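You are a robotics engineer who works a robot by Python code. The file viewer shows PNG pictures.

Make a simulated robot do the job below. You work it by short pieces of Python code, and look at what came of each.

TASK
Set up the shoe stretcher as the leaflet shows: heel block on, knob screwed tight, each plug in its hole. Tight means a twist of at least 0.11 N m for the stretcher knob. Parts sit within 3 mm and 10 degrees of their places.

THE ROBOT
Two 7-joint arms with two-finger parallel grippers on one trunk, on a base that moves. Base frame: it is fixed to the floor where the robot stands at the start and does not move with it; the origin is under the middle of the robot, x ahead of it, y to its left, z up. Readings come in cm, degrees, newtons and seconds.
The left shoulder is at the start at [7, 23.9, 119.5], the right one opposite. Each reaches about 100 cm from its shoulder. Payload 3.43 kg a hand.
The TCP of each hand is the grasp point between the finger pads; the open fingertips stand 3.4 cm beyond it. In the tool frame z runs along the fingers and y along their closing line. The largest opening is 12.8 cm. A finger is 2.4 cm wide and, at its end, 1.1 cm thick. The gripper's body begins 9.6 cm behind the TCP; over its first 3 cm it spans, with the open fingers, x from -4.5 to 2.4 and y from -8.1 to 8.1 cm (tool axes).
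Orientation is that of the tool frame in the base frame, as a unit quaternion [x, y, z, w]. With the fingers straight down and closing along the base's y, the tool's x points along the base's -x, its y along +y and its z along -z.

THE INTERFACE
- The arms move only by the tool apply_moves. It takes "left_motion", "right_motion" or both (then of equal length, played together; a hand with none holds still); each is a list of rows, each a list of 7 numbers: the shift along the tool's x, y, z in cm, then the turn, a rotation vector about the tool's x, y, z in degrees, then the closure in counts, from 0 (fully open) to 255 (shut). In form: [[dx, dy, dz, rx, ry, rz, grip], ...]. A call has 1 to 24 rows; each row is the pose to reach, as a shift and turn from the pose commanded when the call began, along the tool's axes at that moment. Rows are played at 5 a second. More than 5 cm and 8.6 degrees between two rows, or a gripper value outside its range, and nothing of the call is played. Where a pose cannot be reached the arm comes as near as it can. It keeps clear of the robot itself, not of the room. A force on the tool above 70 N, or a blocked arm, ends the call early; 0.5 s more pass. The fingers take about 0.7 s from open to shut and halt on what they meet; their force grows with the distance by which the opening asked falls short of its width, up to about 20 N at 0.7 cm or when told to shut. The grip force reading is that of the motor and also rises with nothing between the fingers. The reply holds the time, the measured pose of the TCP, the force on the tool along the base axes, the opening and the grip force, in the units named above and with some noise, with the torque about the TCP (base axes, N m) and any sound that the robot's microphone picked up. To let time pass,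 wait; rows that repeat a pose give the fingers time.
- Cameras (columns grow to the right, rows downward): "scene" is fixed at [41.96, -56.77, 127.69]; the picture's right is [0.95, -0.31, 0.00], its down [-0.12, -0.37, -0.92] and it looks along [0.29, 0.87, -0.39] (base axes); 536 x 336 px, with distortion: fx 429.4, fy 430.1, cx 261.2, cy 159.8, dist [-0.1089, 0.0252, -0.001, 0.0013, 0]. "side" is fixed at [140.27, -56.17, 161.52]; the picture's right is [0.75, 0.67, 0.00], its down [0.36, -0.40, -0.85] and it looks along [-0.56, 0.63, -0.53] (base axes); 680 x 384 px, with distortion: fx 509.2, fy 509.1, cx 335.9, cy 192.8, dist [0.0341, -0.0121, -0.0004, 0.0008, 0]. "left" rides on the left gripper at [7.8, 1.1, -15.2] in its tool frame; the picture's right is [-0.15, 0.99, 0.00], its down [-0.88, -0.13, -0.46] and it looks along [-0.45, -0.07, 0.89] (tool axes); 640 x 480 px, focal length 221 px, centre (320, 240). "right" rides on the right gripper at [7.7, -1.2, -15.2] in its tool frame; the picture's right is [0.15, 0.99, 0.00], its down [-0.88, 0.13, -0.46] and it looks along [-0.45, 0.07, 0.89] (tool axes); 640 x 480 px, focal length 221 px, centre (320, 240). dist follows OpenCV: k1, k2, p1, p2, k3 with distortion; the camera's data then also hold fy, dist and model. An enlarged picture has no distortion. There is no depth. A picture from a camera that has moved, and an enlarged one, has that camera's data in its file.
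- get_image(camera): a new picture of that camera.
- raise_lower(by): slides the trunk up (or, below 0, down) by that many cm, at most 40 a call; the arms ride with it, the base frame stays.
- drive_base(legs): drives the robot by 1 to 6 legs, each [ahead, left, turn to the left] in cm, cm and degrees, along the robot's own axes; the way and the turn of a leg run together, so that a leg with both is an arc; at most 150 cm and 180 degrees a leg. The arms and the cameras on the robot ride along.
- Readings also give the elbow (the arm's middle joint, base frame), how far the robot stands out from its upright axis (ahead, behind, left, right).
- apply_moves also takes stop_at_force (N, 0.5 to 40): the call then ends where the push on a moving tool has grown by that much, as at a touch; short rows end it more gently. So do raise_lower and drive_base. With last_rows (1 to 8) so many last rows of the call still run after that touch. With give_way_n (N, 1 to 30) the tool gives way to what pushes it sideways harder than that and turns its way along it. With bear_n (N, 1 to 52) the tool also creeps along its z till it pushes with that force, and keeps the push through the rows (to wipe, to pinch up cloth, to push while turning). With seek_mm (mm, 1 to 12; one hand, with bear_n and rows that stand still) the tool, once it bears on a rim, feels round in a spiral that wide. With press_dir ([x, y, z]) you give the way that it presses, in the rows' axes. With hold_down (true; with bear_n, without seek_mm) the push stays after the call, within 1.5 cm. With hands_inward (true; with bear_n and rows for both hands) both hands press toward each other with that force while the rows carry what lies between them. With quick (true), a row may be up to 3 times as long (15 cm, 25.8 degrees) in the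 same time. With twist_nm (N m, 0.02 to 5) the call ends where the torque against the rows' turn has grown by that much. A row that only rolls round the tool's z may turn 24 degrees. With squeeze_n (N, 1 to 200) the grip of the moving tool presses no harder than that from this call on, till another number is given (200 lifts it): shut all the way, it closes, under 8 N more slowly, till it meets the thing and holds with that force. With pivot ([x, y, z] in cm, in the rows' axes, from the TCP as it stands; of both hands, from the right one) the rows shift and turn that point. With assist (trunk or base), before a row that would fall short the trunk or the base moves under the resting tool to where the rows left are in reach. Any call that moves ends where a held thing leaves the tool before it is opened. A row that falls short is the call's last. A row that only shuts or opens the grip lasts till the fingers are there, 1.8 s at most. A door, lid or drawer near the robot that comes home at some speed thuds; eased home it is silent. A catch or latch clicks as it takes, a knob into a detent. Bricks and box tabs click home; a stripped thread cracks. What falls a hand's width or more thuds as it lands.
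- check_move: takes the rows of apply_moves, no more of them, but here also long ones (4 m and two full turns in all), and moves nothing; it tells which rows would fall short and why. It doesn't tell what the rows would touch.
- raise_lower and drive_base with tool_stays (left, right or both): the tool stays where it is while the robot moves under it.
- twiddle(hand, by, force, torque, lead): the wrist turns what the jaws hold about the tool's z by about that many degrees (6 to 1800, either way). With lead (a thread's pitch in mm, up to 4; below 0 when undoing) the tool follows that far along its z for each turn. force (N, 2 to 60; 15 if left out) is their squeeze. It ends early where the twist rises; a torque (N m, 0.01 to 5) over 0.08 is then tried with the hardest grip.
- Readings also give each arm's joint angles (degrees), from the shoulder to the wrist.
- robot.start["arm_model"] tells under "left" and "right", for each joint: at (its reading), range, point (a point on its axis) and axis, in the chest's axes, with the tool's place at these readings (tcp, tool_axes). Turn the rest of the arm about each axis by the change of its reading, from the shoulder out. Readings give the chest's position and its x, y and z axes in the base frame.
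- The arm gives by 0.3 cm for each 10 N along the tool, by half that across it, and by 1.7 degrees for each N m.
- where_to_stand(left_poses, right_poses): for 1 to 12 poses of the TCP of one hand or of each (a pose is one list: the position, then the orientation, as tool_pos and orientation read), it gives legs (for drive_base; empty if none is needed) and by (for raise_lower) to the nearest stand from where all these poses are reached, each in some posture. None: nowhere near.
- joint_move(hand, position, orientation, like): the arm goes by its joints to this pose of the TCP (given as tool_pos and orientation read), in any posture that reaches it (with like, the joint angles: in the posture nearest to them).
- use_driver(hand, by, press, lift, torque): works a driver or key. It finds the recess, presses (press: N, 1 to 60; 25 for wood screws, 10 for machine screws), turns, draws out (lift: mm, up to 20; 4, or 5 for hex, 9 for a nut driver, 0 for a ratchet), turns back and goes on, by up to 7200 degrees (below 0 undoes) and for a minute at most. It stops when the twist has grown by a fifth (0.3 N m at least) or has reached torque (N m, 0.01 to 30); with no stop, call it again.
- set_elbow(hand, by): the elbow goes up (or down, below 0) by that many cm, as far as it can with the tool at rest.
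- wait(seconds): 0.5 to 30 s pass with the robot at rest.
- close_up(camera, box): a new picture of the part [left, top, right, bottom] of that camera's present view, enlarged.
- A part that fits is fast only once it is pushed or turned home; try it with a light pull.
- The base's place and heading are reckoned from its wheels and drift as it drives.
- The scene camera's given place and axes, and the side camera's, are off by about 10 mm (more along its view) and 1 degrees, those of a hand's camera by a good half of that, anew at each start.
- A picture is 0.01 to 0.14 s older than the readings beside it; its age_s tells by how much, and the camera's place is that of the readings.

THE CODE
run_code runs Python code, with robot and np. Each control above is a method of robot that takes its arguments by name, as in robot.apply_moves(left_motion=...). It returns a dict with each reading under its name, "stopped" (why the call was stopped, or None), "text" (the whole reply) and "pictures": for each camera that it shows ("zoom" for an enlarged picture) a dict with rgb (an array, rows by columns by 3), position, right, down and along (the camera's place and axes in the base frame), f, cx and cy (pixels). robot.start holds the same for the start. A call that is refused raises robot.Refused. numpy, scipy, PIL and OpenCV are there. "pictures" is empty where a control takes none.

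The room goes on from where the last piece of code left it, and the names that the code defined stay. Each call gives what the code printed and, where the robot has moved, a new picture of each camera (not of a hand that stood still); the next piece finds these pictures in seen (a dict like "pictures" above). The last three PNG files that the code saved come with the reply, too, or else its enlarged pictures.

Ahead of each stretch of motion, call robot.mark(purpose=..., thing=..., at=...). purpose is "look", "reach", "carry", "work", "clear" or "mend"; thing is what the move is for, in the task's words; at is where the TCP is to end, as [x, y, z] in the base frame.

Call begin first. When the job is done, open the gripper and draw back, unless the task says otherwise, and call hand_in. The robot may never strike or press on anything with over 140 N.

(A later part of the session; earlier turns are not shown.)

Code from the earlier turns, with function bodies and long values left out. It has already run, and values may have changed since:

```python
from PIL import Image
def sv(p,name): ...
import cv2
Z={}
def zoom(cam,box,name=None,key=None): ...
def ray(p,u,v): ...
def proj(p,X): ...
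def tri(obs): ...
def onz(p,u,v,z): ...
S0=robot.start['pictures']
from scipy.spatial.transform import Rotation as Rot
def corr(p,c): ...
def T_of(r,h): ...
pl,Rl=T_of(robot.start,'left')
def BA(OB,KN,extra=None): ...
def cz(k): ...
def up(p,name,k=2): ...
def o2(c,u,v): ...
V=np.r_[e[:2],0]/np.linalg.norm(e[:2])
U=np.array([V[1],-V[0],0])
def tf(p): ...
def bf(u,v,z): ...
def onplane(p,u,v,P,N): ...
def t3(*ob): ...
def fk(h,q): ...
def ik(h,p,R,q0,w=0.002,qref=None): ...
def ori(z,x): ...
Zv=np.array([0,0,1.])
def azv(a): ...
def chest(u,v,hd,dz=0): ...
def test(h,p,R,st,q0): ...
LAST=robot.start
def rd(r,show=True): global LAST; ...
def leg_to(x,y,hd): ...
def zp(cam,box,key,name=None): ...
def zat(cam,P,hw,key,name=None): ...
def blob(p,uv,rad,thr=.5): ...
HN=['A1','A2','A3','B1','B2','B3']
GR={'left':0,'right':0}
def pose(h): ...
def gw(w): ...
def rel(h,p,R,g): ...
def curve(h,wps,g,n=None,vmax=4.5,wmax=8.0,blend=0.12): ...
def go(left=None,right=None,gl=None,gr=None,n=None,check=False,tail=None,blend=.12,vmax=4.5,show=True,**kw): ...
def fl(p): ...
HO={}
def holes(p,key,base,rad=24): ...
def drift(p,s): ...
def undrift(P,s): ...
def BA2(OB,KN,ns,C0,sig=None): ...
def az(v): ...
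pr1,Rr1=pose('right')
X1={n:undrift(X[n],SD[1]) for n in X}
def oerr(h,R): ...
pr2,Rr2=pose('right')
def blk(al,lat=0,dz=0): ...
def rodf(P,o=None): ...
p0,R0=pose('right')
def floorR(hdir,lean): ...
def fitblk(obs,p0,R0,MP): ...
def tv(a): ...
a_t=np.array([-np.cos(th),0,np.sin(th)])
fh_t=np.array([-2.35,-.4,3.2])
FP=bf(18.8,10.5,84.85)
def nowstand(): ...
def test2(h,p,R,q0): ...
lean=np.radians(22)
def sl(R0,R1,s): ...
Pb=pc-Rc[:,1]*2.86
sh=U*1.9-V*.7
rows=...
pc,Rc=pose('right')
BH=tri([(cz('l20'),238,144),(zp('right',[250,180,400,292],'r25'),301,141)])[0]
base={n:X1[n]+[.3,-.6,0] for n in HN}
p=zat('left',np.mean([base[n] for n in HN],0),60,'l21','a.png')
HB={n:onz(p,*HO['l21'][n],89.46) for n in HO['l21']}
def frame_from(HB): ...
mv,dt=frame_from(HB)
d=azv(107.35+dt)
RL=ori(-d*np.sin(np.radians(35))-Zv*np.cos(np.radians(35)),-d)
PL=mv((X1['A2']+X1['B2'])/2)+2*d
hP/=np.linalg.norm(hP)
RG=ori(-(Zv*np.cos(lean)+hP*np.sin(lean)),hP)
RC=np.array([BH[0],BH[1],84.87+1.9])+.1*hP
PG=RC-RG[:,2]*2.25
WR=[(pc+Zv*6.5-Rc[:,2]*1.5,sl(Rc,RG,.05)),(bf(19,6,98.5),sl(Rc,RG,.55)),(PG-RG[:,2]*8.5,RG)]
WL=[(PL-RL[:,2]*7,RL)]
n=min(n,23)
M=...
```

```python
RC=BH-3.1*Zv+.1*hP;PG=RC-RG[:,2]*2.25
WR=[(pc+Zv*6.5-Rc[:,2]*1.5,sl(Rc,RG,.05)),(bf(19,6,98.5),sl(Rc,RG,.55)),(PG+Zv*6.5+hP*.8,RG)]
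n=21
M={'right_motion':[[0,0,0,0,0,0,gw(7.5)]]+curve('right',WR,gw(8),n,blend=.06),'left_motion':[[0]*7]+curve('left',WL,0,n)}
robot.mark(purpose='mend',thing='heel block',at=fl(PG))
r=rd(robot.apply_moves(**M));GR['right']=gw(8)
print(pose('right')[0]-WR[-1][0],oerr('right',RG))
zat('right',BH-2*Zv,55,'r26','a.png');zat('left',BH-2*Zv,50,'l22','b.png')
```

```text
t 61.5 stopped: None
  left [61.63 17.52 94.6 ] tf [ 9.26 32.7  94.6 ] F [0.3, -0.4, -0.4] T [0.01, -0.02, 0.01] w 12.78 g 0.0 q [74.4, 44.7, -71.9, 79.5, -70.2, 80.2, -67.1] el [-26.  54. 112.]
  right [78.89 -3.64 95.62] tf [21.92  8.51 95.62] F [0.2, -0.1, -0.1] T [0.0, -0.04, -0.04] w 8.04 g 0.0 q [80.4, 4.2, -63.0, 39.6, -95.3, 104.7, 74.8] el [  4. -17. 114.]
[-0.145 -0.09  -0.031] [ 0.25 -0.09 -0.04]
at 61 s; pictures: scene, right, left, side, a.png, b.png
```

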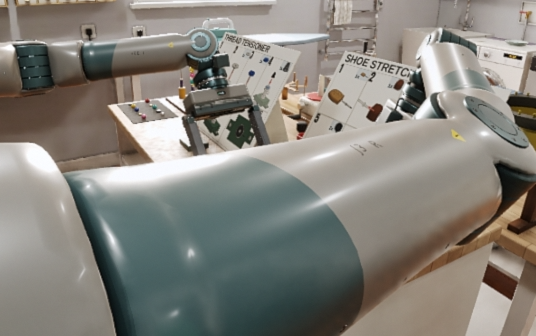

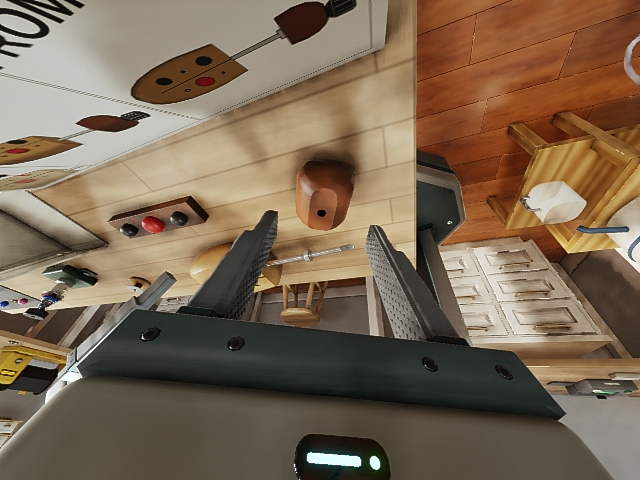

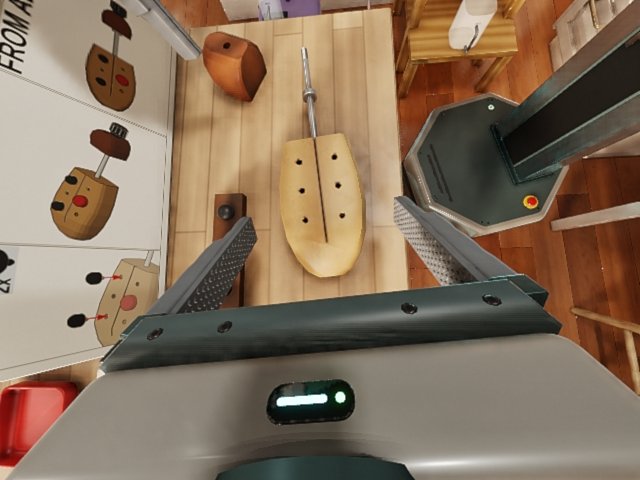

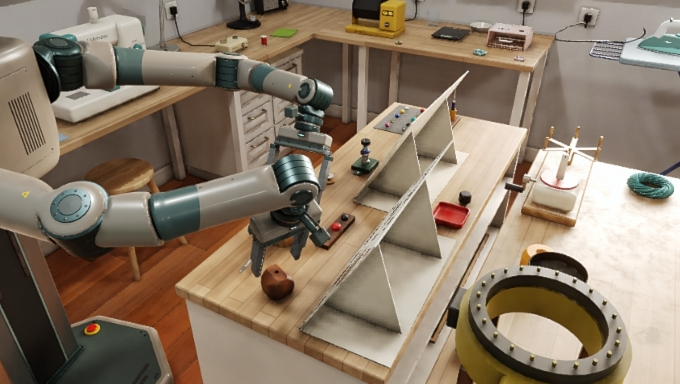

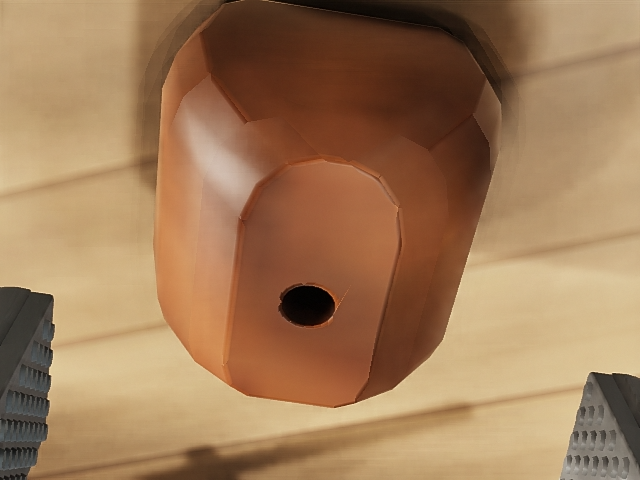

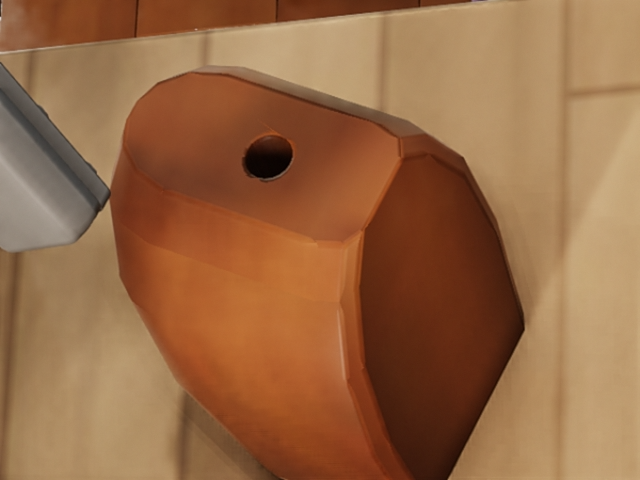

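```python
BH2,e=tri([(cz('r26'),307,304),(cz('l22'),268,157)]);print(tf(BH2),e,tf(BH))
p=cz('r26')
for nm,a,b,z in[('bottom edge',(246,396),(335,407),BH2[2]),('back sides',(222,378),(370,385),BH2[2]),('left side',(222,378),(241,218),BH2[2]),('right side',(370,385),(399,207),BH2[2]),('top3',(247,122),(430,150),BH2[2]-1.4),('top2',(211,74),(474,114),BH2[2]-3.1),('ridge',(162,87),(501,135),BH2[2]-3.1)]:
    a=onz(p,*a,z);b=onz(p,*b,z);print(nm,tf((a+b)/2),np.linalg.norm(a-b).round(2),az(b-a)-11.58)
p=cz('l22')
for nm,a,b,z in[('bottom edge',(401,157),(362,230),BH2[2]),('front bottom',(524,326),(447,478),BH2[2]-5)]:
    a=onz(p,*a,z);b=onz(p,*b,z);print(nm,tf((a+b)/2),np.linalg.norm(a-b).round(2),az(b-a)-11.58)
print('hP',az(hP)-11.58)
base={n:mv(X1[n]) for n in HN}
p=zat('left',np.mean([base[n] for n in HN],0),65,'l23');holes(p,'l23',base,34)
```

```text
[20.671  9.427 89.967] [0.03, 0.03] [20.502  9.309 90.165]
bottom edge [18.501 10.451 89.967] 1.65 -114.06604314118091
back sides [18.973 10.197 89.967] 2.68 -107.8691863509189
left side [21.047 10.697 89.967] 3.67 -25.076054404021995
right side [20.416  8.175 89.967] 4.0 -21.89439401302016
top3 [22.873  8.302 88.567] 3.02 -115.4566828854749
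top2 [22.575  8.388 86.867] 4.62 -115.27586396235601
ridge [22.297  8.664 86.867] 6.01 -114.64794907247436
bottom edge [18.464 10.404 89.967] 1.59 64.52966443229998
front bottom [18.35  10.002 84.967] 3.87 65.13401451113107
hP -25.272390164272217
l23 A1 [390.   95.5] [-0.03  0.17  0.  ]
l23 A2 [408.8 235.4] [-0.03  0.18  0.  ]
l23 A3 [428.5 383.2] [-0.02  0.18  0.  ]
l23 B1 [216.6 121.3] [-0.02  0.15  0.  ]
l23 B2 [231.7 262. ] [-0.02  0.15  0.  ]
l23 B3 [247.9 406.8] [-0.01  0.16  0.  ]
at 61 s; pictures: 141_zoom.png
```

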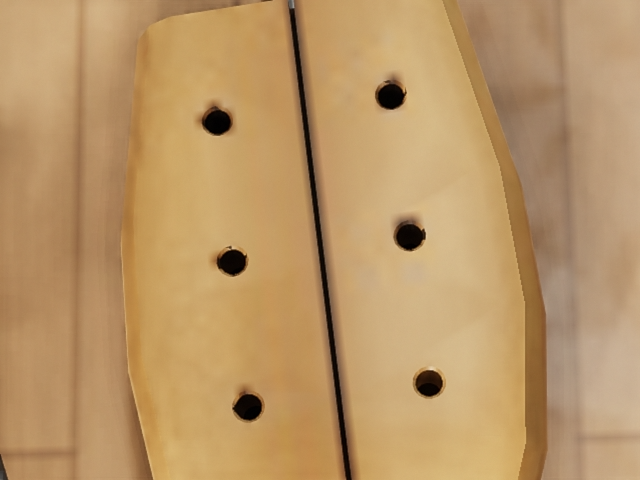

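```python
HB={n:onz(cz('l23'),*HO['l23'][n],89.46) for n in HO['l23']};mv,dt=frame_from(HB);print(dt)
d=azv(107.35+dt);nn=azv(17.35+dt)
RL=ori(-d*np.sin(np.radians(35))-Zv*np.cos(np.radians(35)),-d);PL=mv((X1['A2']+X1['B2'])/2)+2*d;PL[2]=88.9
RC=BH2-3.1*Zv+.1*hP;PG=RC-RG[:,2]*2.25
robot.mark(purpose='mend',thing='heel block',at=fl(PG))
r=go(left=[(PL,RL)],right=[(PG,RG)],gl=gw(11.4),gr=gw(7.5),n=6,tail={'left':[255],'right':[255]},squeeze_n=200)
print(pose('right')[0]-PG,oerr('right',RG),pose('left')[0]-PL)
zp('right',[255,190,395,295],'r27','a.png');zat('left',BH-2*Zv,50,'l24','b.png')
```

```text
0.19375380436471173
t 64.7 stopped: None
  left [62.61 14.37 89.03] tf [ 9.58 29.42 89.03] F [0.3, 0.9, -0.2] T [-0.03, -0.08, 0.02] w 9.36 g 19.3 q [69.9, 41.9, -73.2, 80.2, -73.5, 74.8, -66.6] el [-25.  52. 109.]
  right [78.54 -3.18 88.81] tf [21.67  9.03 88.81] F [0.0, -0.1, 0.4] T [-0.01, 0.03, 0.02] w 5.98 g 19.8 q [76.3, 2.7, -65.1, 36.4, -96.8, 99.9, 71.6] el [  3. -16. 111.]
[ 0.14   0.031 -0.143] [-0.09 -0.05  0.02] [-0.194  0.213  0.13 ]
at 65 s; pictures: scene, right, left, side, a.png, b.png
```

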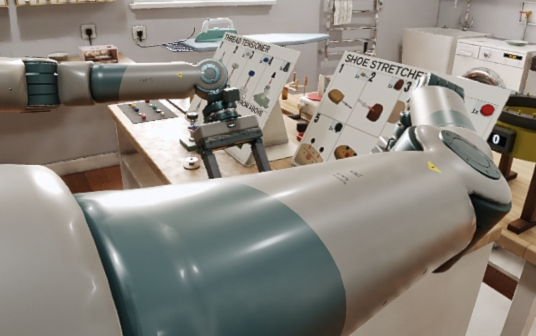

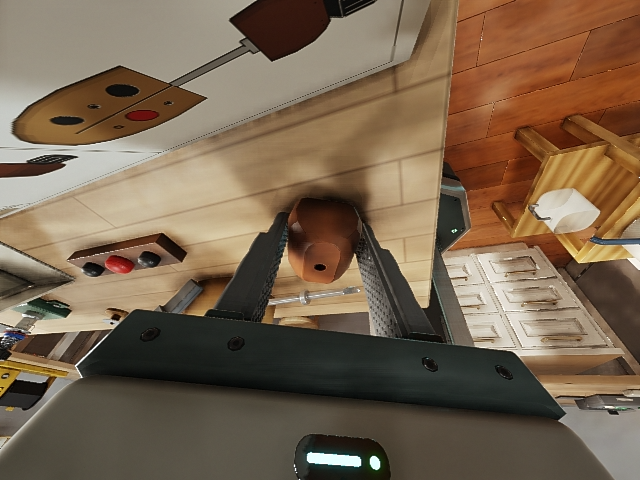

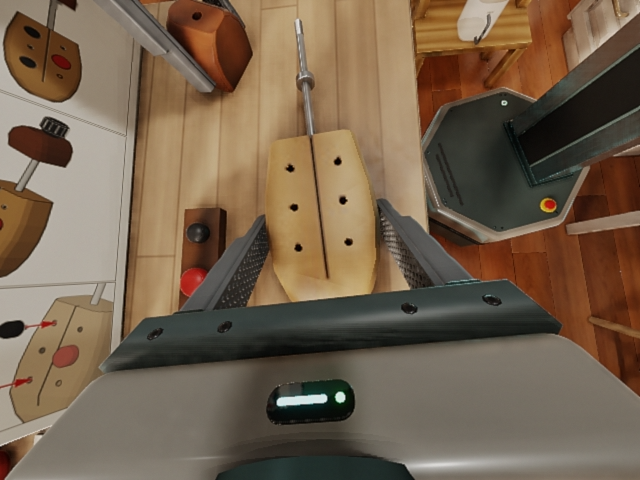

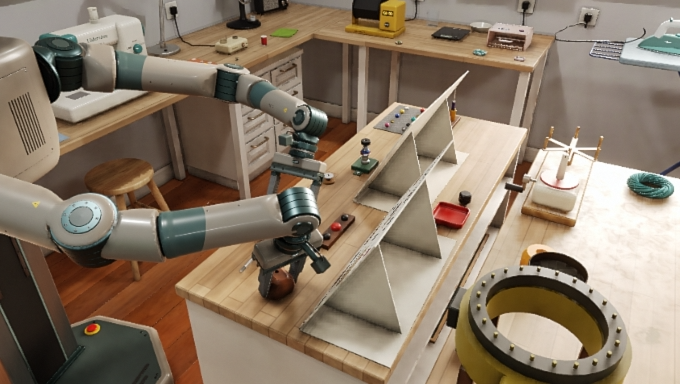

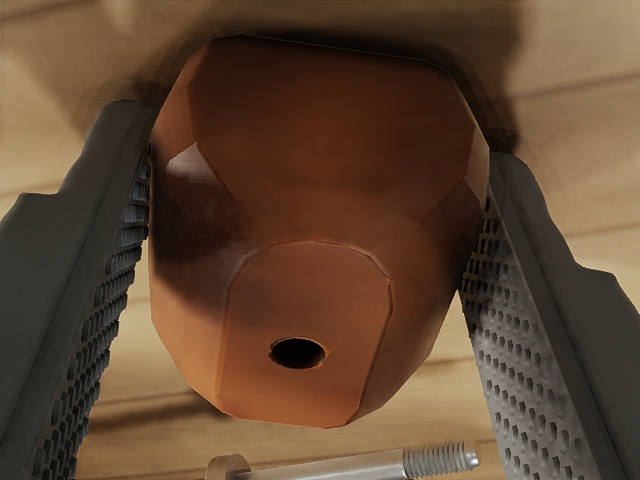

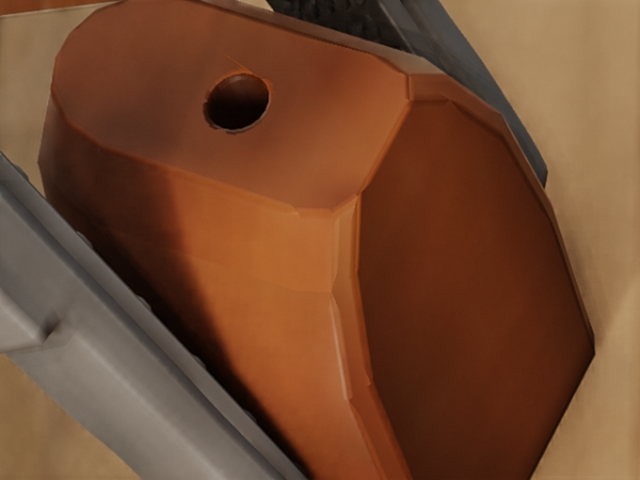

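```python
pg,Rg=pose('right')
BH3,e=tri([(cz('r27'),297,353),(cz('l24'),238,102)]);print(tf(BH3),e)
zp('left',[250,5,380,145],'l25','a.png');zp('right',[255,260,395,320],'r28','b.png')
holes(zp('left',[250,140,390,270],'l26'),'l26',{n:mv(X1[n]) for n in HN},36)
Rb_t=Rg.T@ori(hP,-Zv);bh_t=Rg.T@(BH3-pg);fh_t=bh_t+5.05*Rb_t[:,0];print(Rb_t,bh_t,fh_t)
```

```text
[20.711  9.501 89.913] [0.0, 0.0]
l26 A1 [385.4  79.6] [0.12 0.06 0.  ]
l26 A2 [404.5 223. ] [0.13 0.06 0.  ]
l26 A3 [425.2 376.4] [0.15 0.06 0.  ]
l26 B1 [209.4 105.6] [0.14 0.05 0.  ]
l26 B2 [224.4 249.5] [0.13 0.05 0.  ]
l26 B3 [240.5 399.2] [0.14 0.05 0.  ]
[[ 0.374 -0.     0.928]
 [-0.001 -1.     0.   ]
 [ 0.928 -0.001 -0.374]] [-1.402 -0.02  -0.624] [ 0.484 -0.027  4.061]
at 65 s; pictures: a.png, b.png
```

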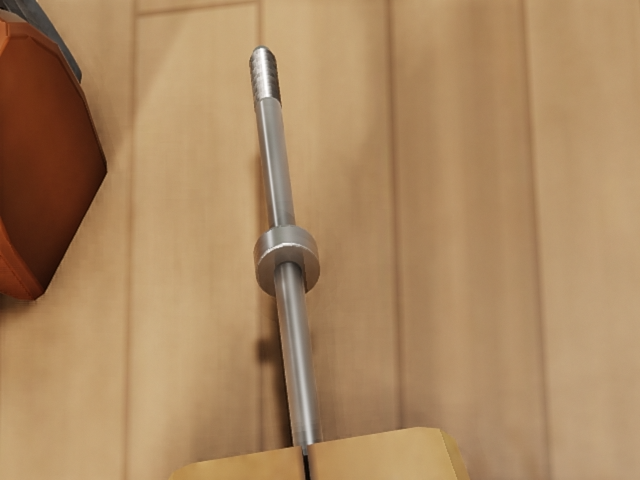

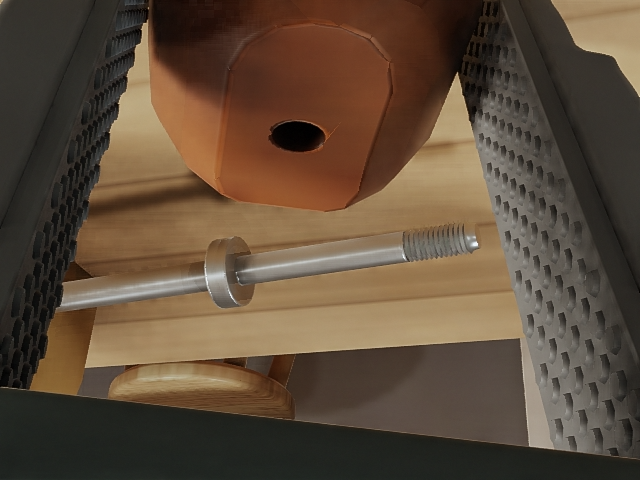

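```python
ts,e1=tri([(cz('r28'),408,246),(cz('l25'),269,107)]);co,e2=tri([(cz('r28'),229,272),(cz('l25'),287,260)]);te,e3=tri([(cz('r28'),475,238),(cz('l25'),262,52)])
print(ts,co,te,e1,e2,e3,az(co-te),np.linalg.norm(co-te),np.linalg.norm(co-ts))
HB={n:onz(cz('l26'),*HO['l26'][n],89.46) for n in HO['l26']};mv,dt=frame_from(HB);print(107.35+dt)
d=azv(107.35+dt);nn=azv(17.35+dt);COL=co.copy();COL[2]=(co[2]+ts[2])/2
RI=ori(Zv,d)@Rb_t.T
def blk(al,lat=0,dz=0): return COL+al*d+lat*nn+dz*Zv-RI@fh_t
W=[(pg+Zv*5,sl(Rg,RI,.06)),(bf(15,2,94.5),sl(Rg,RI,.6)),(blk(-8.6,0,2.0),sl(Rg,RI,.96)),(blk(-7.8,0,.3),RI)]
M=go(right=W,n=24,check=True,blend=.05)
for w in np.array(M['right_motion'])[1::2]:
    P=pg+Rg@w[:3];R=Rg@Rot.from_rotvec(w[3:6],degrees=True).as_matrix()
    cs=np.array([tf(P+R@(fh_t+Rb_t@[x,y,z])) for x in(0,-5) for y in(-2.9,2.9) for z in(-2.45,3.0)])
    bd=np.array([tf(P+R@[x,y,z]) for x in(-2.4,2.4) for y in(-8.1,8.1) for z in(-9.6,-14)]+[tf(P+R@[-4.5,0,-9.6])]);cam=tf(P+R@[9.5,-1,-14.5])
    print(tf(P).round(1),'block low',cs[:,2].min().round(1),'max v',cs[:,1].max().round(1),'body low',bd[:,2].min().round(1),'cam gap',(30.5+(cam[2]-85)*.53-cam[0]).round(1))
print(tf(te))
```

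```text
[68.797 -4.612 87.312] [67.332  0.152 87.328] [69.329 -6.261 87.39 ] [0.01, 0.01] [0.04, 0.04] [0.03, 0.03] 107.29321761688803 6.7165783944869 4.983966943056433
107.45910978132828
every row is in reach
[21.6  9.  92. ] block low 87.7 max v 13.1 body low 99.7 cam gap 5.2
[20.8  8.1 93.9] block low 89.0 max v 12.3 body low 100.9 cam gap 8.6
[19.6  6.9 94. ] block low 88.6 max v 11.2 body low 100.4 cam gap 11.6
[18.5  5.7 94.1] block low 88.4 max v 10.0 body low 99.8 cam gap 14.7
[17.4  4.5 94.3] block low 88.3 max v 9.3 body low 98.7 cam gap 17.9
[16.3  3.3 94.4] block low 88.4 max v 8.4 body low 97.7 cam gap 21.0
[15.2  2.3 94.4] block low 88.5 max v 7.4 body low 96.8 cam gap 23.8
[14.5  2.  93.6] block low 88.0 max v 7.1 body low 95.3 cam gap 25.6
[13.9  2.  92.5] block low 87.4 max v 6.9 body low 93.8 cam gap 26.9
[13.3  2.  91.5] block low 86.9 max v 6.5 body low 92.5 cam gap 27.7
[12.7  2.3 90.1] block low 86.3 max v 6.4 body low 90.0 cam gap 28.0
[12.6  2.9 88.7] block low 85.2 max v 7.1 body low 88.1 cam gap 27.4
[12.025  7.856 87.39 ]
at 65 s; pictures: scene, side
```

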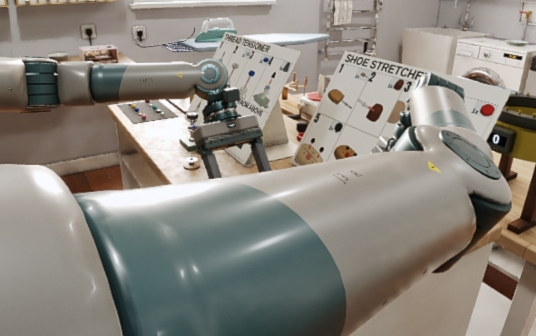

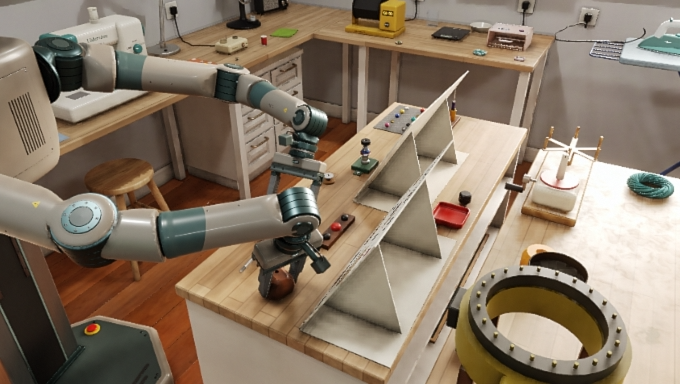

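```python
W=[(pg+Zv*5,sl(Rg,RI,.12)),(bf(15,1.5,95.2),sl(Rg,RI,.6)),(blk(-8.8,0,2.2),sl(Rg,RI,.94)),(blk(-7.8,0,.3),RI)]
robot.mark(purpose='carry',thing='heel block',at=fl(blk(-.3)))
r=go(right=W,n=24,blend=.05)
print(pose('right')[0]-W[-1][0],oerr('right',RI))
zp('right',[255,150,395,300],'r29','a.png');zat('left',COL-7*d,48,'l27','b.png');zat('side',COL-8*d,45,'sd11','c.png')
```

```text
t 70.7 stopped: None
  left [62.63 14.34 89.03] tf [ 9.6  29.38 89.03] F [0.0, -0.2, -0.3] T [-0.02, -0.05, -0.06] w 9.38 g 20.3 q [69.9, 41.9, -73.1, 79.9, -73.4, 74.9, -66.8] el [-24.  52. 109.]
  right [ 70.68 -11.02  88.62] tf [12.39  2.92 88.62] F [0.2, 1.0, -0.4] T [0.01, -0.03, 0.03] w 5.98 g 20.2 q [39.8, 36.7, -45.9, 94.9, -75.5, 51.8, -57.5] el [ -8. -45.  94.]
[-0.197  0.028 -0.068] [ 0.26 -0.11 -0.13]
at 71 s; pictures: scene, right, side, a.png, b.png, c.png
```

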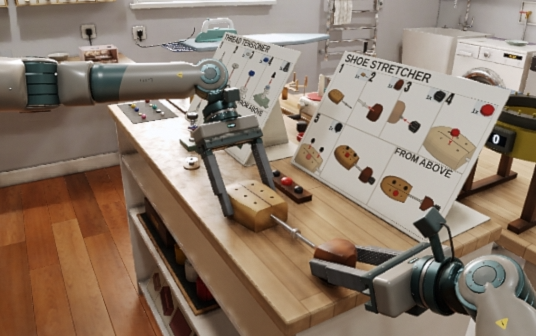

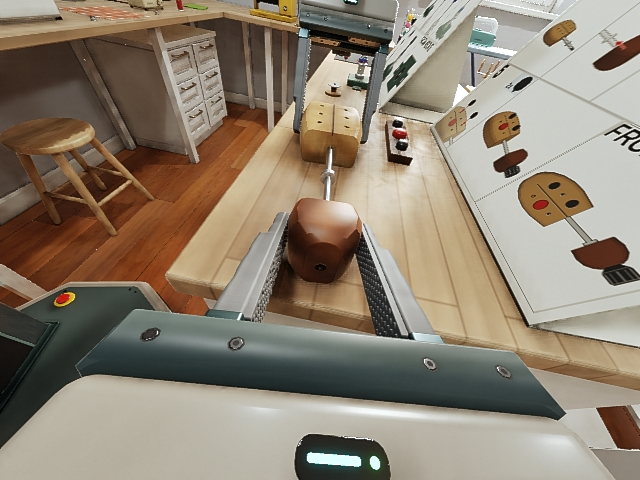

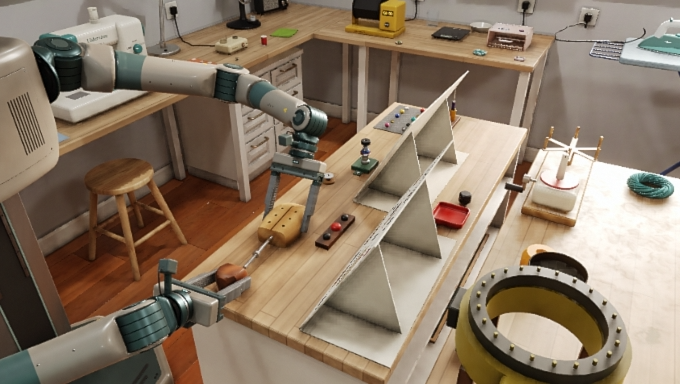

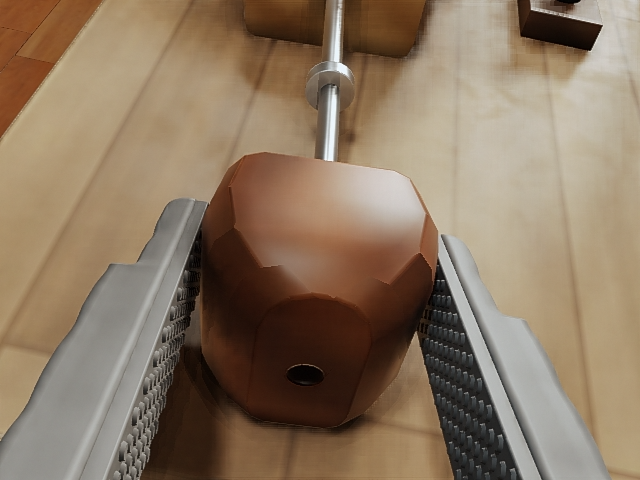

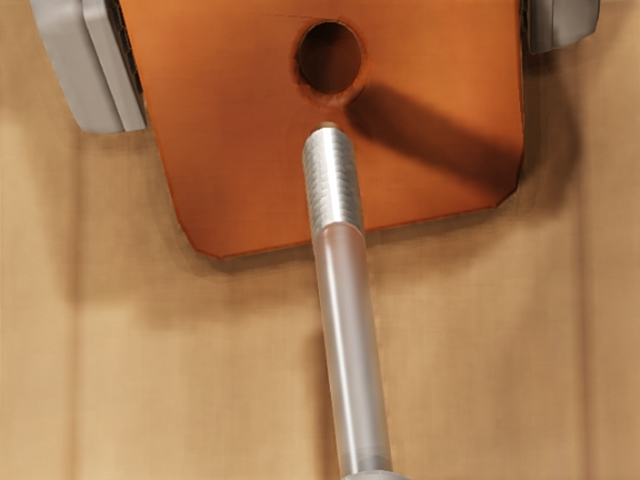

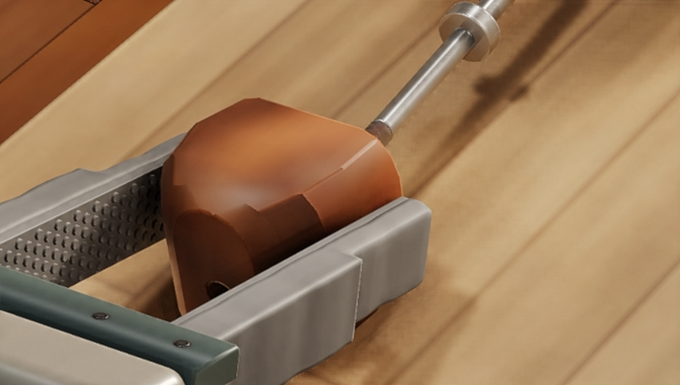

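```python
pc,Rc=pose('right');Fk=pc+Rc@fh_t;print('kin front',rodf(Fk),'kin back',rodf(pc+Rc@bh_t))
p=cz('l27')
print('left ray on face plane',rodf(onplane(p,331,63,Fk,d)))
print('rod by left',[rodf(onz(p,*q,COL[2])) for q in[(328,150),(339,235),(366,470)]])
print('bottom corners',[rodf(onplane(p,*q,Fk,d)) for q in[(221,258),(497,207)]])
p=cz('r29');print('rod by right',[rodf(onz(p,*q,COL[2])) for q in[(325,158),(330,86),(334,0)]],'back hole',rodf(onplane(p,305,375,pc+Rc@bh_t,d)))
zat('scene',COL-7*d,40,'sc7','a.png');zp('left',[255,0,345,68],'l28','b.png')
```

```text
kin front [-7.71  -0.167  0.247] kin back [-12.76   -0.179   0.228]
left ray on face plane [-7.71  -0.218  0.29 ]
rod by left [array([-6.623, -0.004,  0.   ]), array([-5.144, -0.014,  0.   ]), array([-1.21 ,  0.007,  0.   ])]
bottom corners [array([-7.71 ,  2.063, -2.074]), array([-7.71 , -2.507, -2.127])]
rod by right [array([-3.736, -0.025,  0.   ]), array([ 0.511, -0.007,  0.   ]), array([ 7.126, -0.065,  0.   ])] back hole [-12.76   -0.235   0.556]
at 71 s; pictures: a.png, b.png
```

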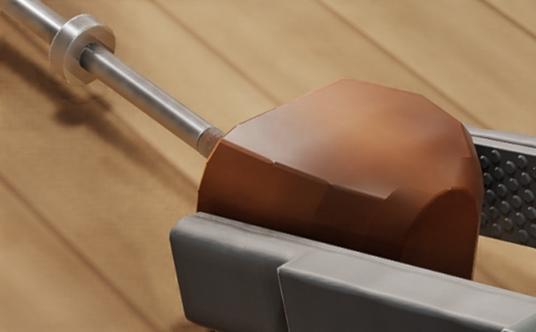

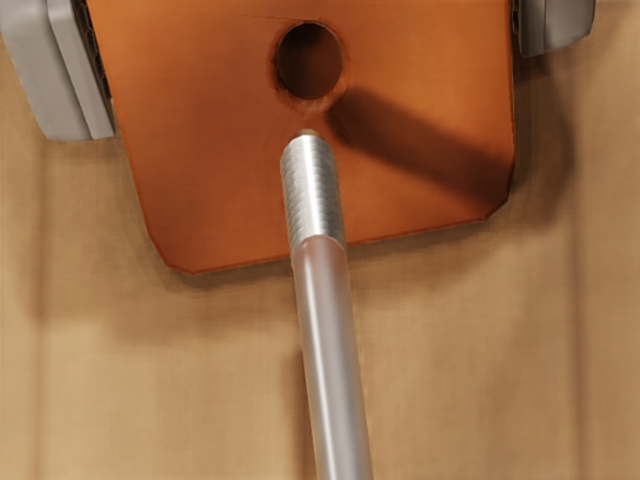

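```python
p=zp('right',[255,190,395,295],'r30','a.png')
print(proj(p,pc+Rc@bh_t),proj(cz('r27'),pg+Rg@bh_t))
A_=np.asarray(Z['r27']['rgb']).astype(float);B_=np.asarray(Z['r30']['rgb']).astype(float)
ed=lambda I:cv2.Canny(cv2.GaussianBlur(((I/255)**.6*255).astype(np.uint8),(0,0),1),12,30)
Image.fromarray(np.dstack([ed(A_),ed(B_),ed(B_)])).save('b.png')
print(Z['r27']['position'],Rg.T@(Z['r27']['position']-pg),Rc.T@(Z['r30']['position']-pc),Rg.T@Z['r27']['along'],Rc.T@Z['r30']['along'])
```

```text
[299.281 364.132] [296.885 352.904]
[ 91.4   -5.16 100.22] [  7.763  -1.1   -15.428] [  7.776  -1.105 -15.213] [-0.452  0.068  0.889] [-0.449  0.065  0.891]
at 71 s; pictures: a.png, b.png
```

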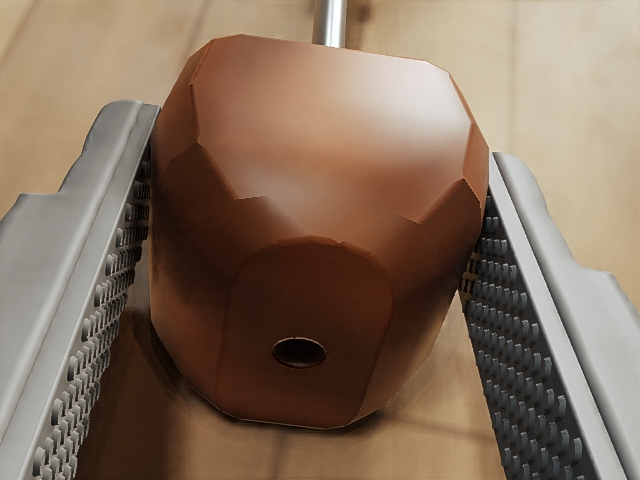

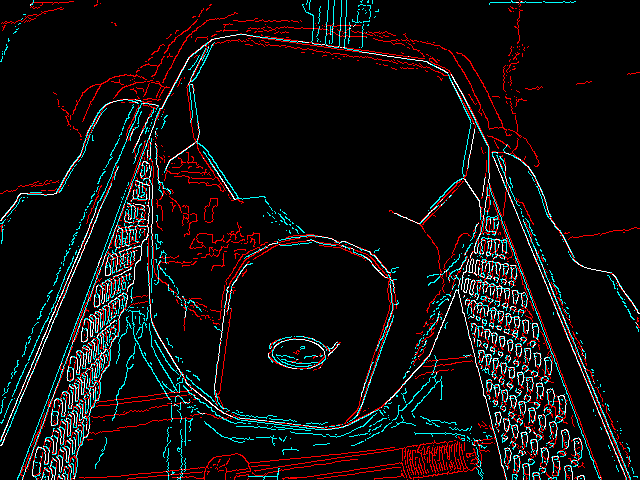

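```python
for i in range(6):
    g=robot.get_image(camera='right');p=g['pictures']['right']
    print(p['position'],p['along'],g.get('right_tool_pos'),g.get('right_orientation'))
print(g.keys(),g['text'])
print(pc)
for h in('left','right'):
    p0_,R0_=T_of(robot.start,h);q=S0[h];print(h,R0_.T@(q['position']-p0_),R0_.T@np.array([q['right'],q['down'],q['along']]).T)
```

```text
[ 72.92 -22.11 101.47] [-0.131  0.652 -0.747] None None
[ 72.92 -22.11 101.47] [-0.131  0.652 -0.747] None None
[ 72.92 -22.11 101.47] [-0.131  0.652 -0.747] None None
[ 72.92 -22.11 101.47] [-0.131  0.652 -0.747] None None
[ 72.92 -22.11 101.47] [-0.131  0.652 -0.747] None None
[ 72.92 -22.11 101.47] [-0.131  0.652 -0.747] None None
dict_keys(['stopped', 'text', 'taken', 'pictures']) taken
[ 70.68 -11.02  88.62]
left [  7.9     1.16  -15.227] [[-0.146 -0.881 -0.451]
 [ 0.989 -0.129 -0.067]
 [ 0.001 -0.456  0.89 ]]
right [  7.723  -1.195 -15.082] [[ 0.144 -0.881 -0.451]
 [ 0.99   0.128  0.066]
 [-0.001 -0.456  0.89 ]]
at 71 s; pictures: none, as the robot has not moved
```

```python
def camR(q):
    R=np.array([q['right'],q['down'],q['along']],float).T;U_,_,Vt=np.linalg.svd(R);return U_@Vt
pairs=[(S0['right'],*T_of(robot.start,'right')),(Z['r8'],pr1,Rr1),(Z['r12'],pr2,Rr2),(Z['r14'],p0,None),(Z['r27'],pg,Rg),(Z['r30'],pc,Rc)]
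for q,P_,R_ in pairs:
    if R_ is None: continue
    print(R_.T@(q['position']-P_),Rot.from_matrix(R_.T@camR(q)).as_rotvec(degrees=True))
print(robot.start['text'][:200])
pl_,Rl_=pose('left');q=robot.get_image(camera='left')['pictures']['left'];print(Rl_.T@(q['position']-pl_),Rot.from_matrix(Rl_.T@camR(q)).as_rotvec(degrees=True))
print(Rot.from_matrix(Rl.T@camR(S0['left'])).as_rotvec(degrees=True))
```

```text
[  7.723  -1.195 -15.082] [-22.364 -19.284  80.106]
[  7.683  -1.145 -15.246] [-22.379 -19.251  79.923]
[  7.736  -1.096 -15.129] [-22.421 -19.18   79.918]
[  7.763  -1.1   -15.428] [-22.428 -19.306  79.776]
[  7.776  -1.105 -15.213] [-22.215 -19.255  79.946]
time: 0.0
left_tool_pos: [52.06, 34.24, 110.73]
left_orientation: [0.0, 1.0, -0.001, -0.001]
left_ft_force: [-0.6, -0.1, 0.1]
left_torque: [0.01, 0.01, 0.01]
left_width: 12.78
left_gripper_force: 0.1

[  7.642   0.916 -15.206] [-20.029 -23.233  96.205]
[-20.01  -23.274  96.322]
at 71 s; pictures: none, as the robot has not moved
```

```python
MT={'right':(np.array([7.73,-1.15,-15.2]),Rot.from_rotvec([-22.36,-19.26,79.93],degrees=True).as_matrix()),'left':(np.array([7.77,1.1,-15.2]),Rot.from_rotvec([-20.02,-23.25,96.26],degrees=True).as_matrix())}
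def tool_from(q,h):
    R=camR(q)@MT[h][1].T;return np.array(q['position'])-R@MT[h][0],R
def pose(h): return tool_from(robot.get_image(camera=h)['pictures'][h],h)
_pc={}
def pose(h):
    key=(h,LAST.get('time'))
    if key not in _pc: _pc[key]=tool_from(robot.get_image(camera=h)['pictures'][h],h)
    return _pc[key]
pg,Rg=tool_from(Z['r27'],'right');Rb_t=Rg.T@ori(hP,-Zv);bh_t=Rg.T@(BH3-pg);fh_t=bh_t+5.05*Rb_t[:,0]
pc,Rc=pose('right');print(rodf(pc+Rc@fh_t),rodf(pc+Rc@bh_t))
zat('scene',COL-8.5*d+Zv*1.5,32,'sc8','a.png');zat('side',COL-7.5*d+Zv*1.5,36,'sd12','b.png')
```

```text
[-7.462 -0.219  0.224] [-12.512  -0.229   0.189]
at 71 s; pictures: a.png, b.png
```

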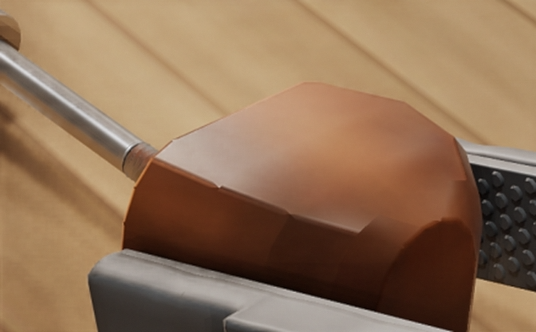

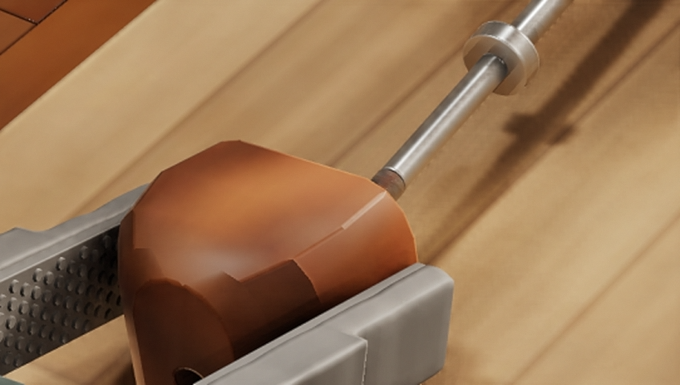

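```python
T0=tri([(cz('sc8'),139,162),(cz('sd12'),393,179)]);print(T0)
for nm,a,b,ref in[('top2',(219,187),(160,172),tri([(cz('sc5'),212,105),(cz('sd6'),247,117)])[0]),('top3',(291,214),(133,208),tri([(cz('sc5'),262,115),(cz('sd6'),240,146)])[0])]:
    P,e=tri([(cz('sc8'),*a),(cz('sd12'),*b)]);print(nm,rodf(P,T0[0]),e,'z now-then',P[2]-ref[2])
hb=tri([(cz('sc5'),333,203),(cz('sd6'),294,266.5)])[0];print('hole then',hb[2])
```

```text
(array([68.536, -4.951, 87.291]), [0.09, 0.09])
top2 [-4.858 -2.686  3.271] [0.01, 0.01] z now-then 0.320590753943776
top3 [-6.342 -2.37   3.468] [0.04, 0.04] z now-then 0.3435679727570147
hole then 87.23964408029134
at 71 s; pictures: none, as the robot has not moved
```

```python
c_=.21*nn-.25*Zv
robot.mark(purpose='work',thing='heel block',at=fl(pc+c_+7.2*d))
rows=[rel('right',pc+c_*s+a*d,Rc,255) for s,a in[(.6,.1),(1,.25)]+[(1,.25+.16*i) for i in range(1,21)]]
r=rd(robot.apply_moves(right_motion=rows,stop_at_force=3))
p1,R1=pose('right');print(rodf(p1+R1@fh_t),oerr('right',Rc))
zp('right',[255,190,395,295],'r31','a.png');zat('left',COL-4*d,55,'l29','b.png');zat('scene',COL-5*d+Zv*1.5,36,'sc9','c.png')
```

```text
t 73.0 stopped: stopped in row 9 (right hand): the force on the tool changed by as much as was asked; the commanded pose now lies on the row's line, as far along as the tool got
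  left [62.6  14.38 89.03] tf [ 9.58 29.43 89.03] F [-2.0, 1.9, -0.5] T [0.04, 0.07, -0.02] w 9.37 g 20.0 q [69.9, 41.9, -73.1, 79.9, -73.4, 74.9, -66.8] el [-24.  52. 109.]
  right [70.67 -9.96 88.37] tf [12.6   3.96 88.37] F [-0.1, 0.3, 1.5] T [-0.02, 0.04, -0.01] w 5.98 g 19.4 q [40.4, 35.4, -46.5, 93.9, -76.2, 51.6, -57.3] el [ -8. -44.  94.]
[-6.493  0.052  0.165] [-0.1  -0.04  0.  ]
at 73 s; pictures: scene, right, side, a.png, b.png, c.png
```

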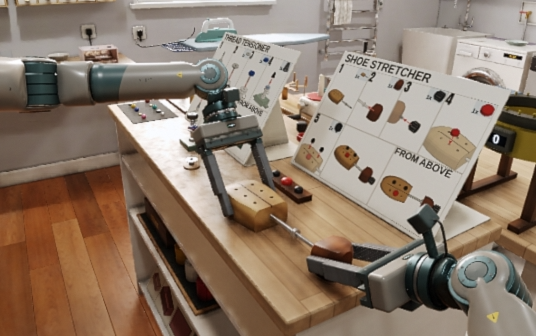

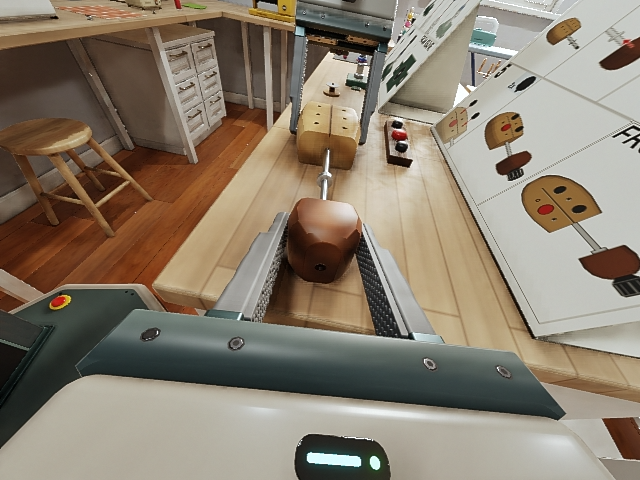

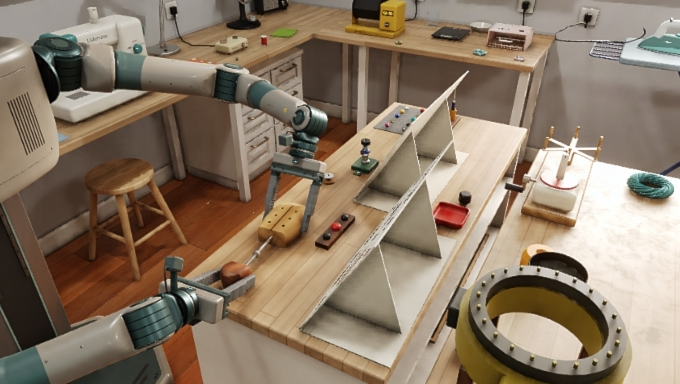

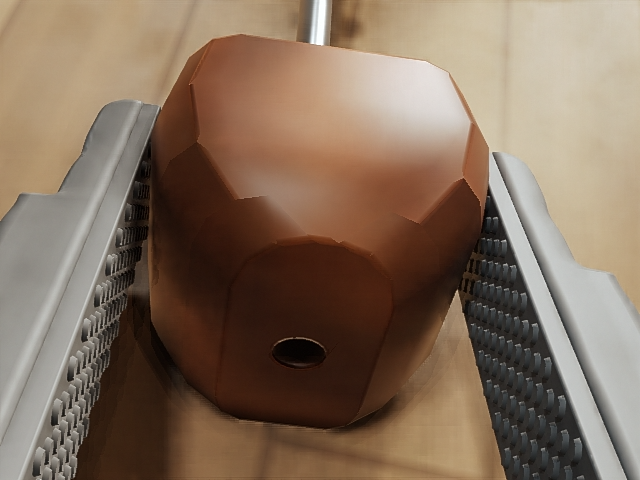

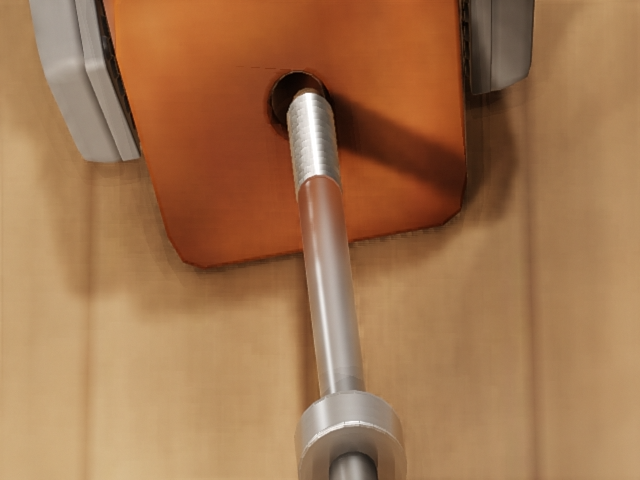

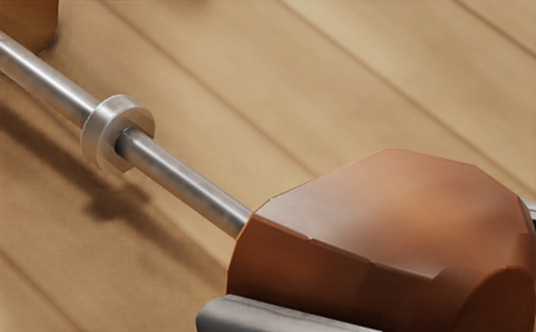

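```python
zat('left',COL-6.3*d,30,'l30','a.png');zat('scene',COL-7.5*d+Zv*1.5,32,'sc10','b.png');zat('side',COL-6.5*d+Zv*1.5,36,'sd13','c.png')
```

```text
at 73 s; pictures: a.png, b.png, c.png
```

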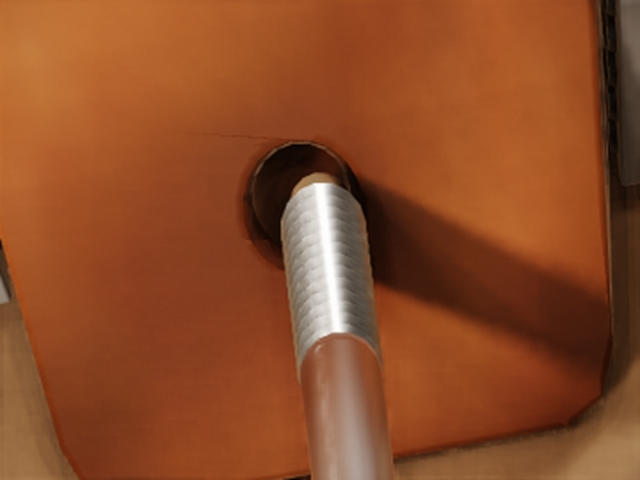

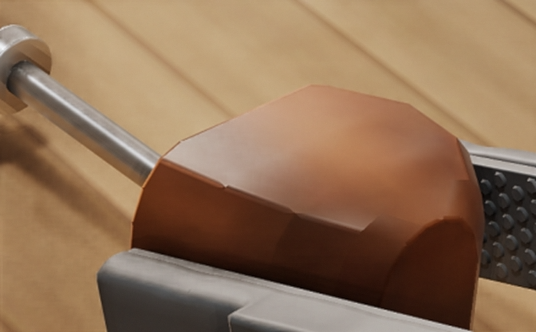

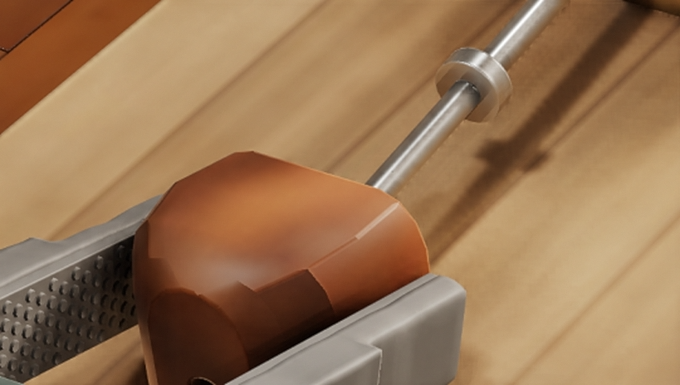

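```python
for nm,a,b,ref in[('top2',(225,187),(175,182),tri([(cz('sc5'),212,105),(cz('sd6'),247,117)])[0]),('top3',(296,213),(147,221),tri([(cz('sc5'),262,115),(cz('sd6'),240,146)])[0])]:
    P,e=tri([(cz('sc10'),*a),(cz('sd13'),*b)]);print(nm,rodf(P,T0[0]),e,'z now-then',P[2]-ref[2])
p=cz('l30')
for al in(-6.65,-6.5,-6.35): print(al,'hole',rodf(onplane(p,305,205,COL+al*d,d)),'rod end',rodf(onplane(p,324,229,COL+al*d,d)))
print('thread start',rodf(onz(p,342,376,COL[2])),'end',rodf(onz(p,324,229,COL[2])),'pilot',rodf(onz(p,319,196,COL[2])))
print(LAST['right_ft_force'],LAST['right_torque'])
```

```text
top2 [-3.745 -2.305  3.035] [0.03, 0.03] z now-then 0.08424877806497477
top3 [-5.276 -1.99   3.218] [0.02, 0.02] z now-then 0.09417840232464414
-6.65 hole [-6.65   0.126  0.078] rod end [-6.65  -0.009 -0.149]
-6.5 hole [-6.5    0.119  0.192] rod end [-6.5   -0.016 -0.034]
-6.35 hole [-6.35   0.113  0.305] rod end [-6.35  -0.022  0.081]
thread start [-4.865 -0.02   0.   ] end [-6.456 -0.017  0.   ] pilot [-6.819 -0.008  0.   ]
[-0.1, 0.3, 1.5] [-0.02, 0.04, -0.01]
at 73 s; pictures: none, as the robot has not moved
```

```python
pc,Rc=pose('right');c_=-.14*nn-.09*Zv
rows=[rel('right',pc+c_*s+a*d,Rc,255) for s,a in[(1,-.08),(1,0)]+[(1,.13*i) for i in range(1,23)]]
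r=rd(robot.apply_moves(right_motion=rows,stop_at_force=5))
p1,R1=pose('right');print(rodf(p1+R1@fh_t),oerr('right',Rc))
zp('right',[255,190,395,295],'r32','a.png');zat('left',COL-4.5*d,45,'l31','b.png')
```

```text
t 74.9 stopped: stopped in row 7 (right hand): the force on the tool changed by as much as was asked; the commanded pose now lies on the row's line, as far along as the tool got
  left [62.59 14.35 89.03] tf [ 9.56 29.4  89.03] F [1.4, -1.1, 0.4] T [-0.13, -0.2, 0.04] w 9.37 g 20.0 q [69.9, 41.9, -73.2, 79.9, -73.4, 74.9, -66.8] el [-25.  52. 109.]
  right [70.49 -9.96 88.46] tf [12.42  4.   88.46] F [-0.6, 0.2, 1.0] T [-0.02, 0.06, -0.01] w 5.98 g 20.0 q [40.4, 35.3, -46.6, 94.0, -76.4, 51.3, -57.0] el [ -8. -44.  94.]
[-6.363 -0.008 -0.001] [0.03 0.11 0.  ]
at 75 s; pictures: scene, side, a.png, b.png
```

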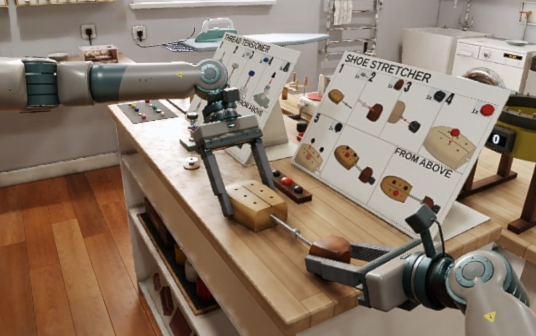

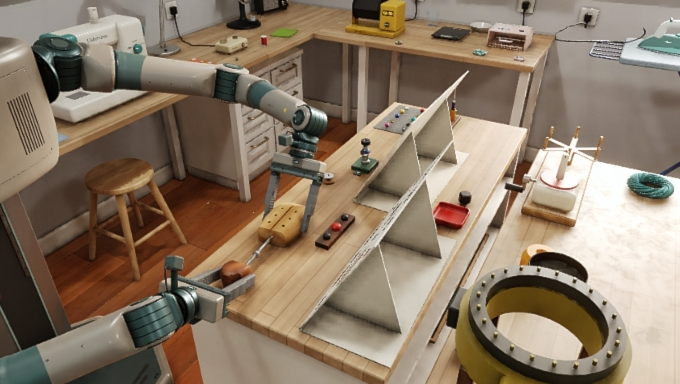

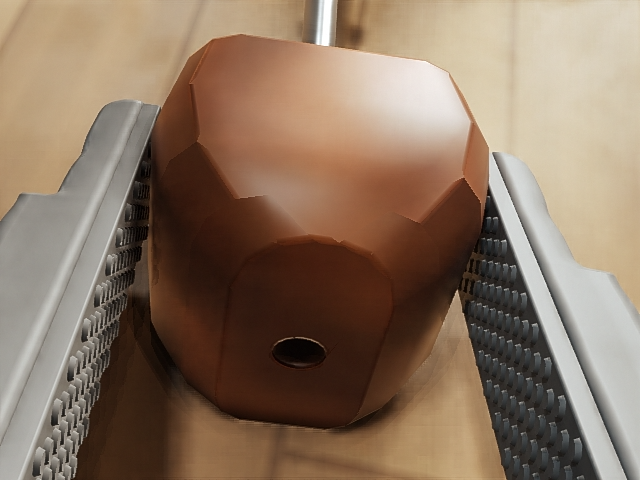

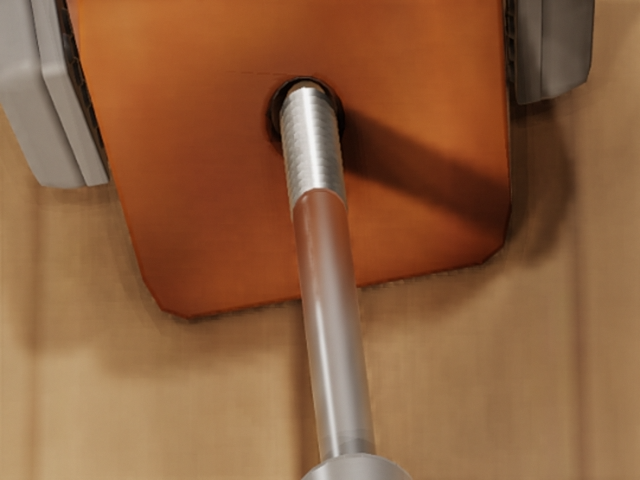

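```python
p=zat('left',COL-6.3*d,30,'l32','a.png');zat('scene',COL-7.5*d+Zv*1.5,32,'sc11','b.png');zat('side',COL-6.5*d+Zv*1.5,36,'sd14','c.png')
```

```text
at 75 s; pictures: a.png, b.png, c.png
```

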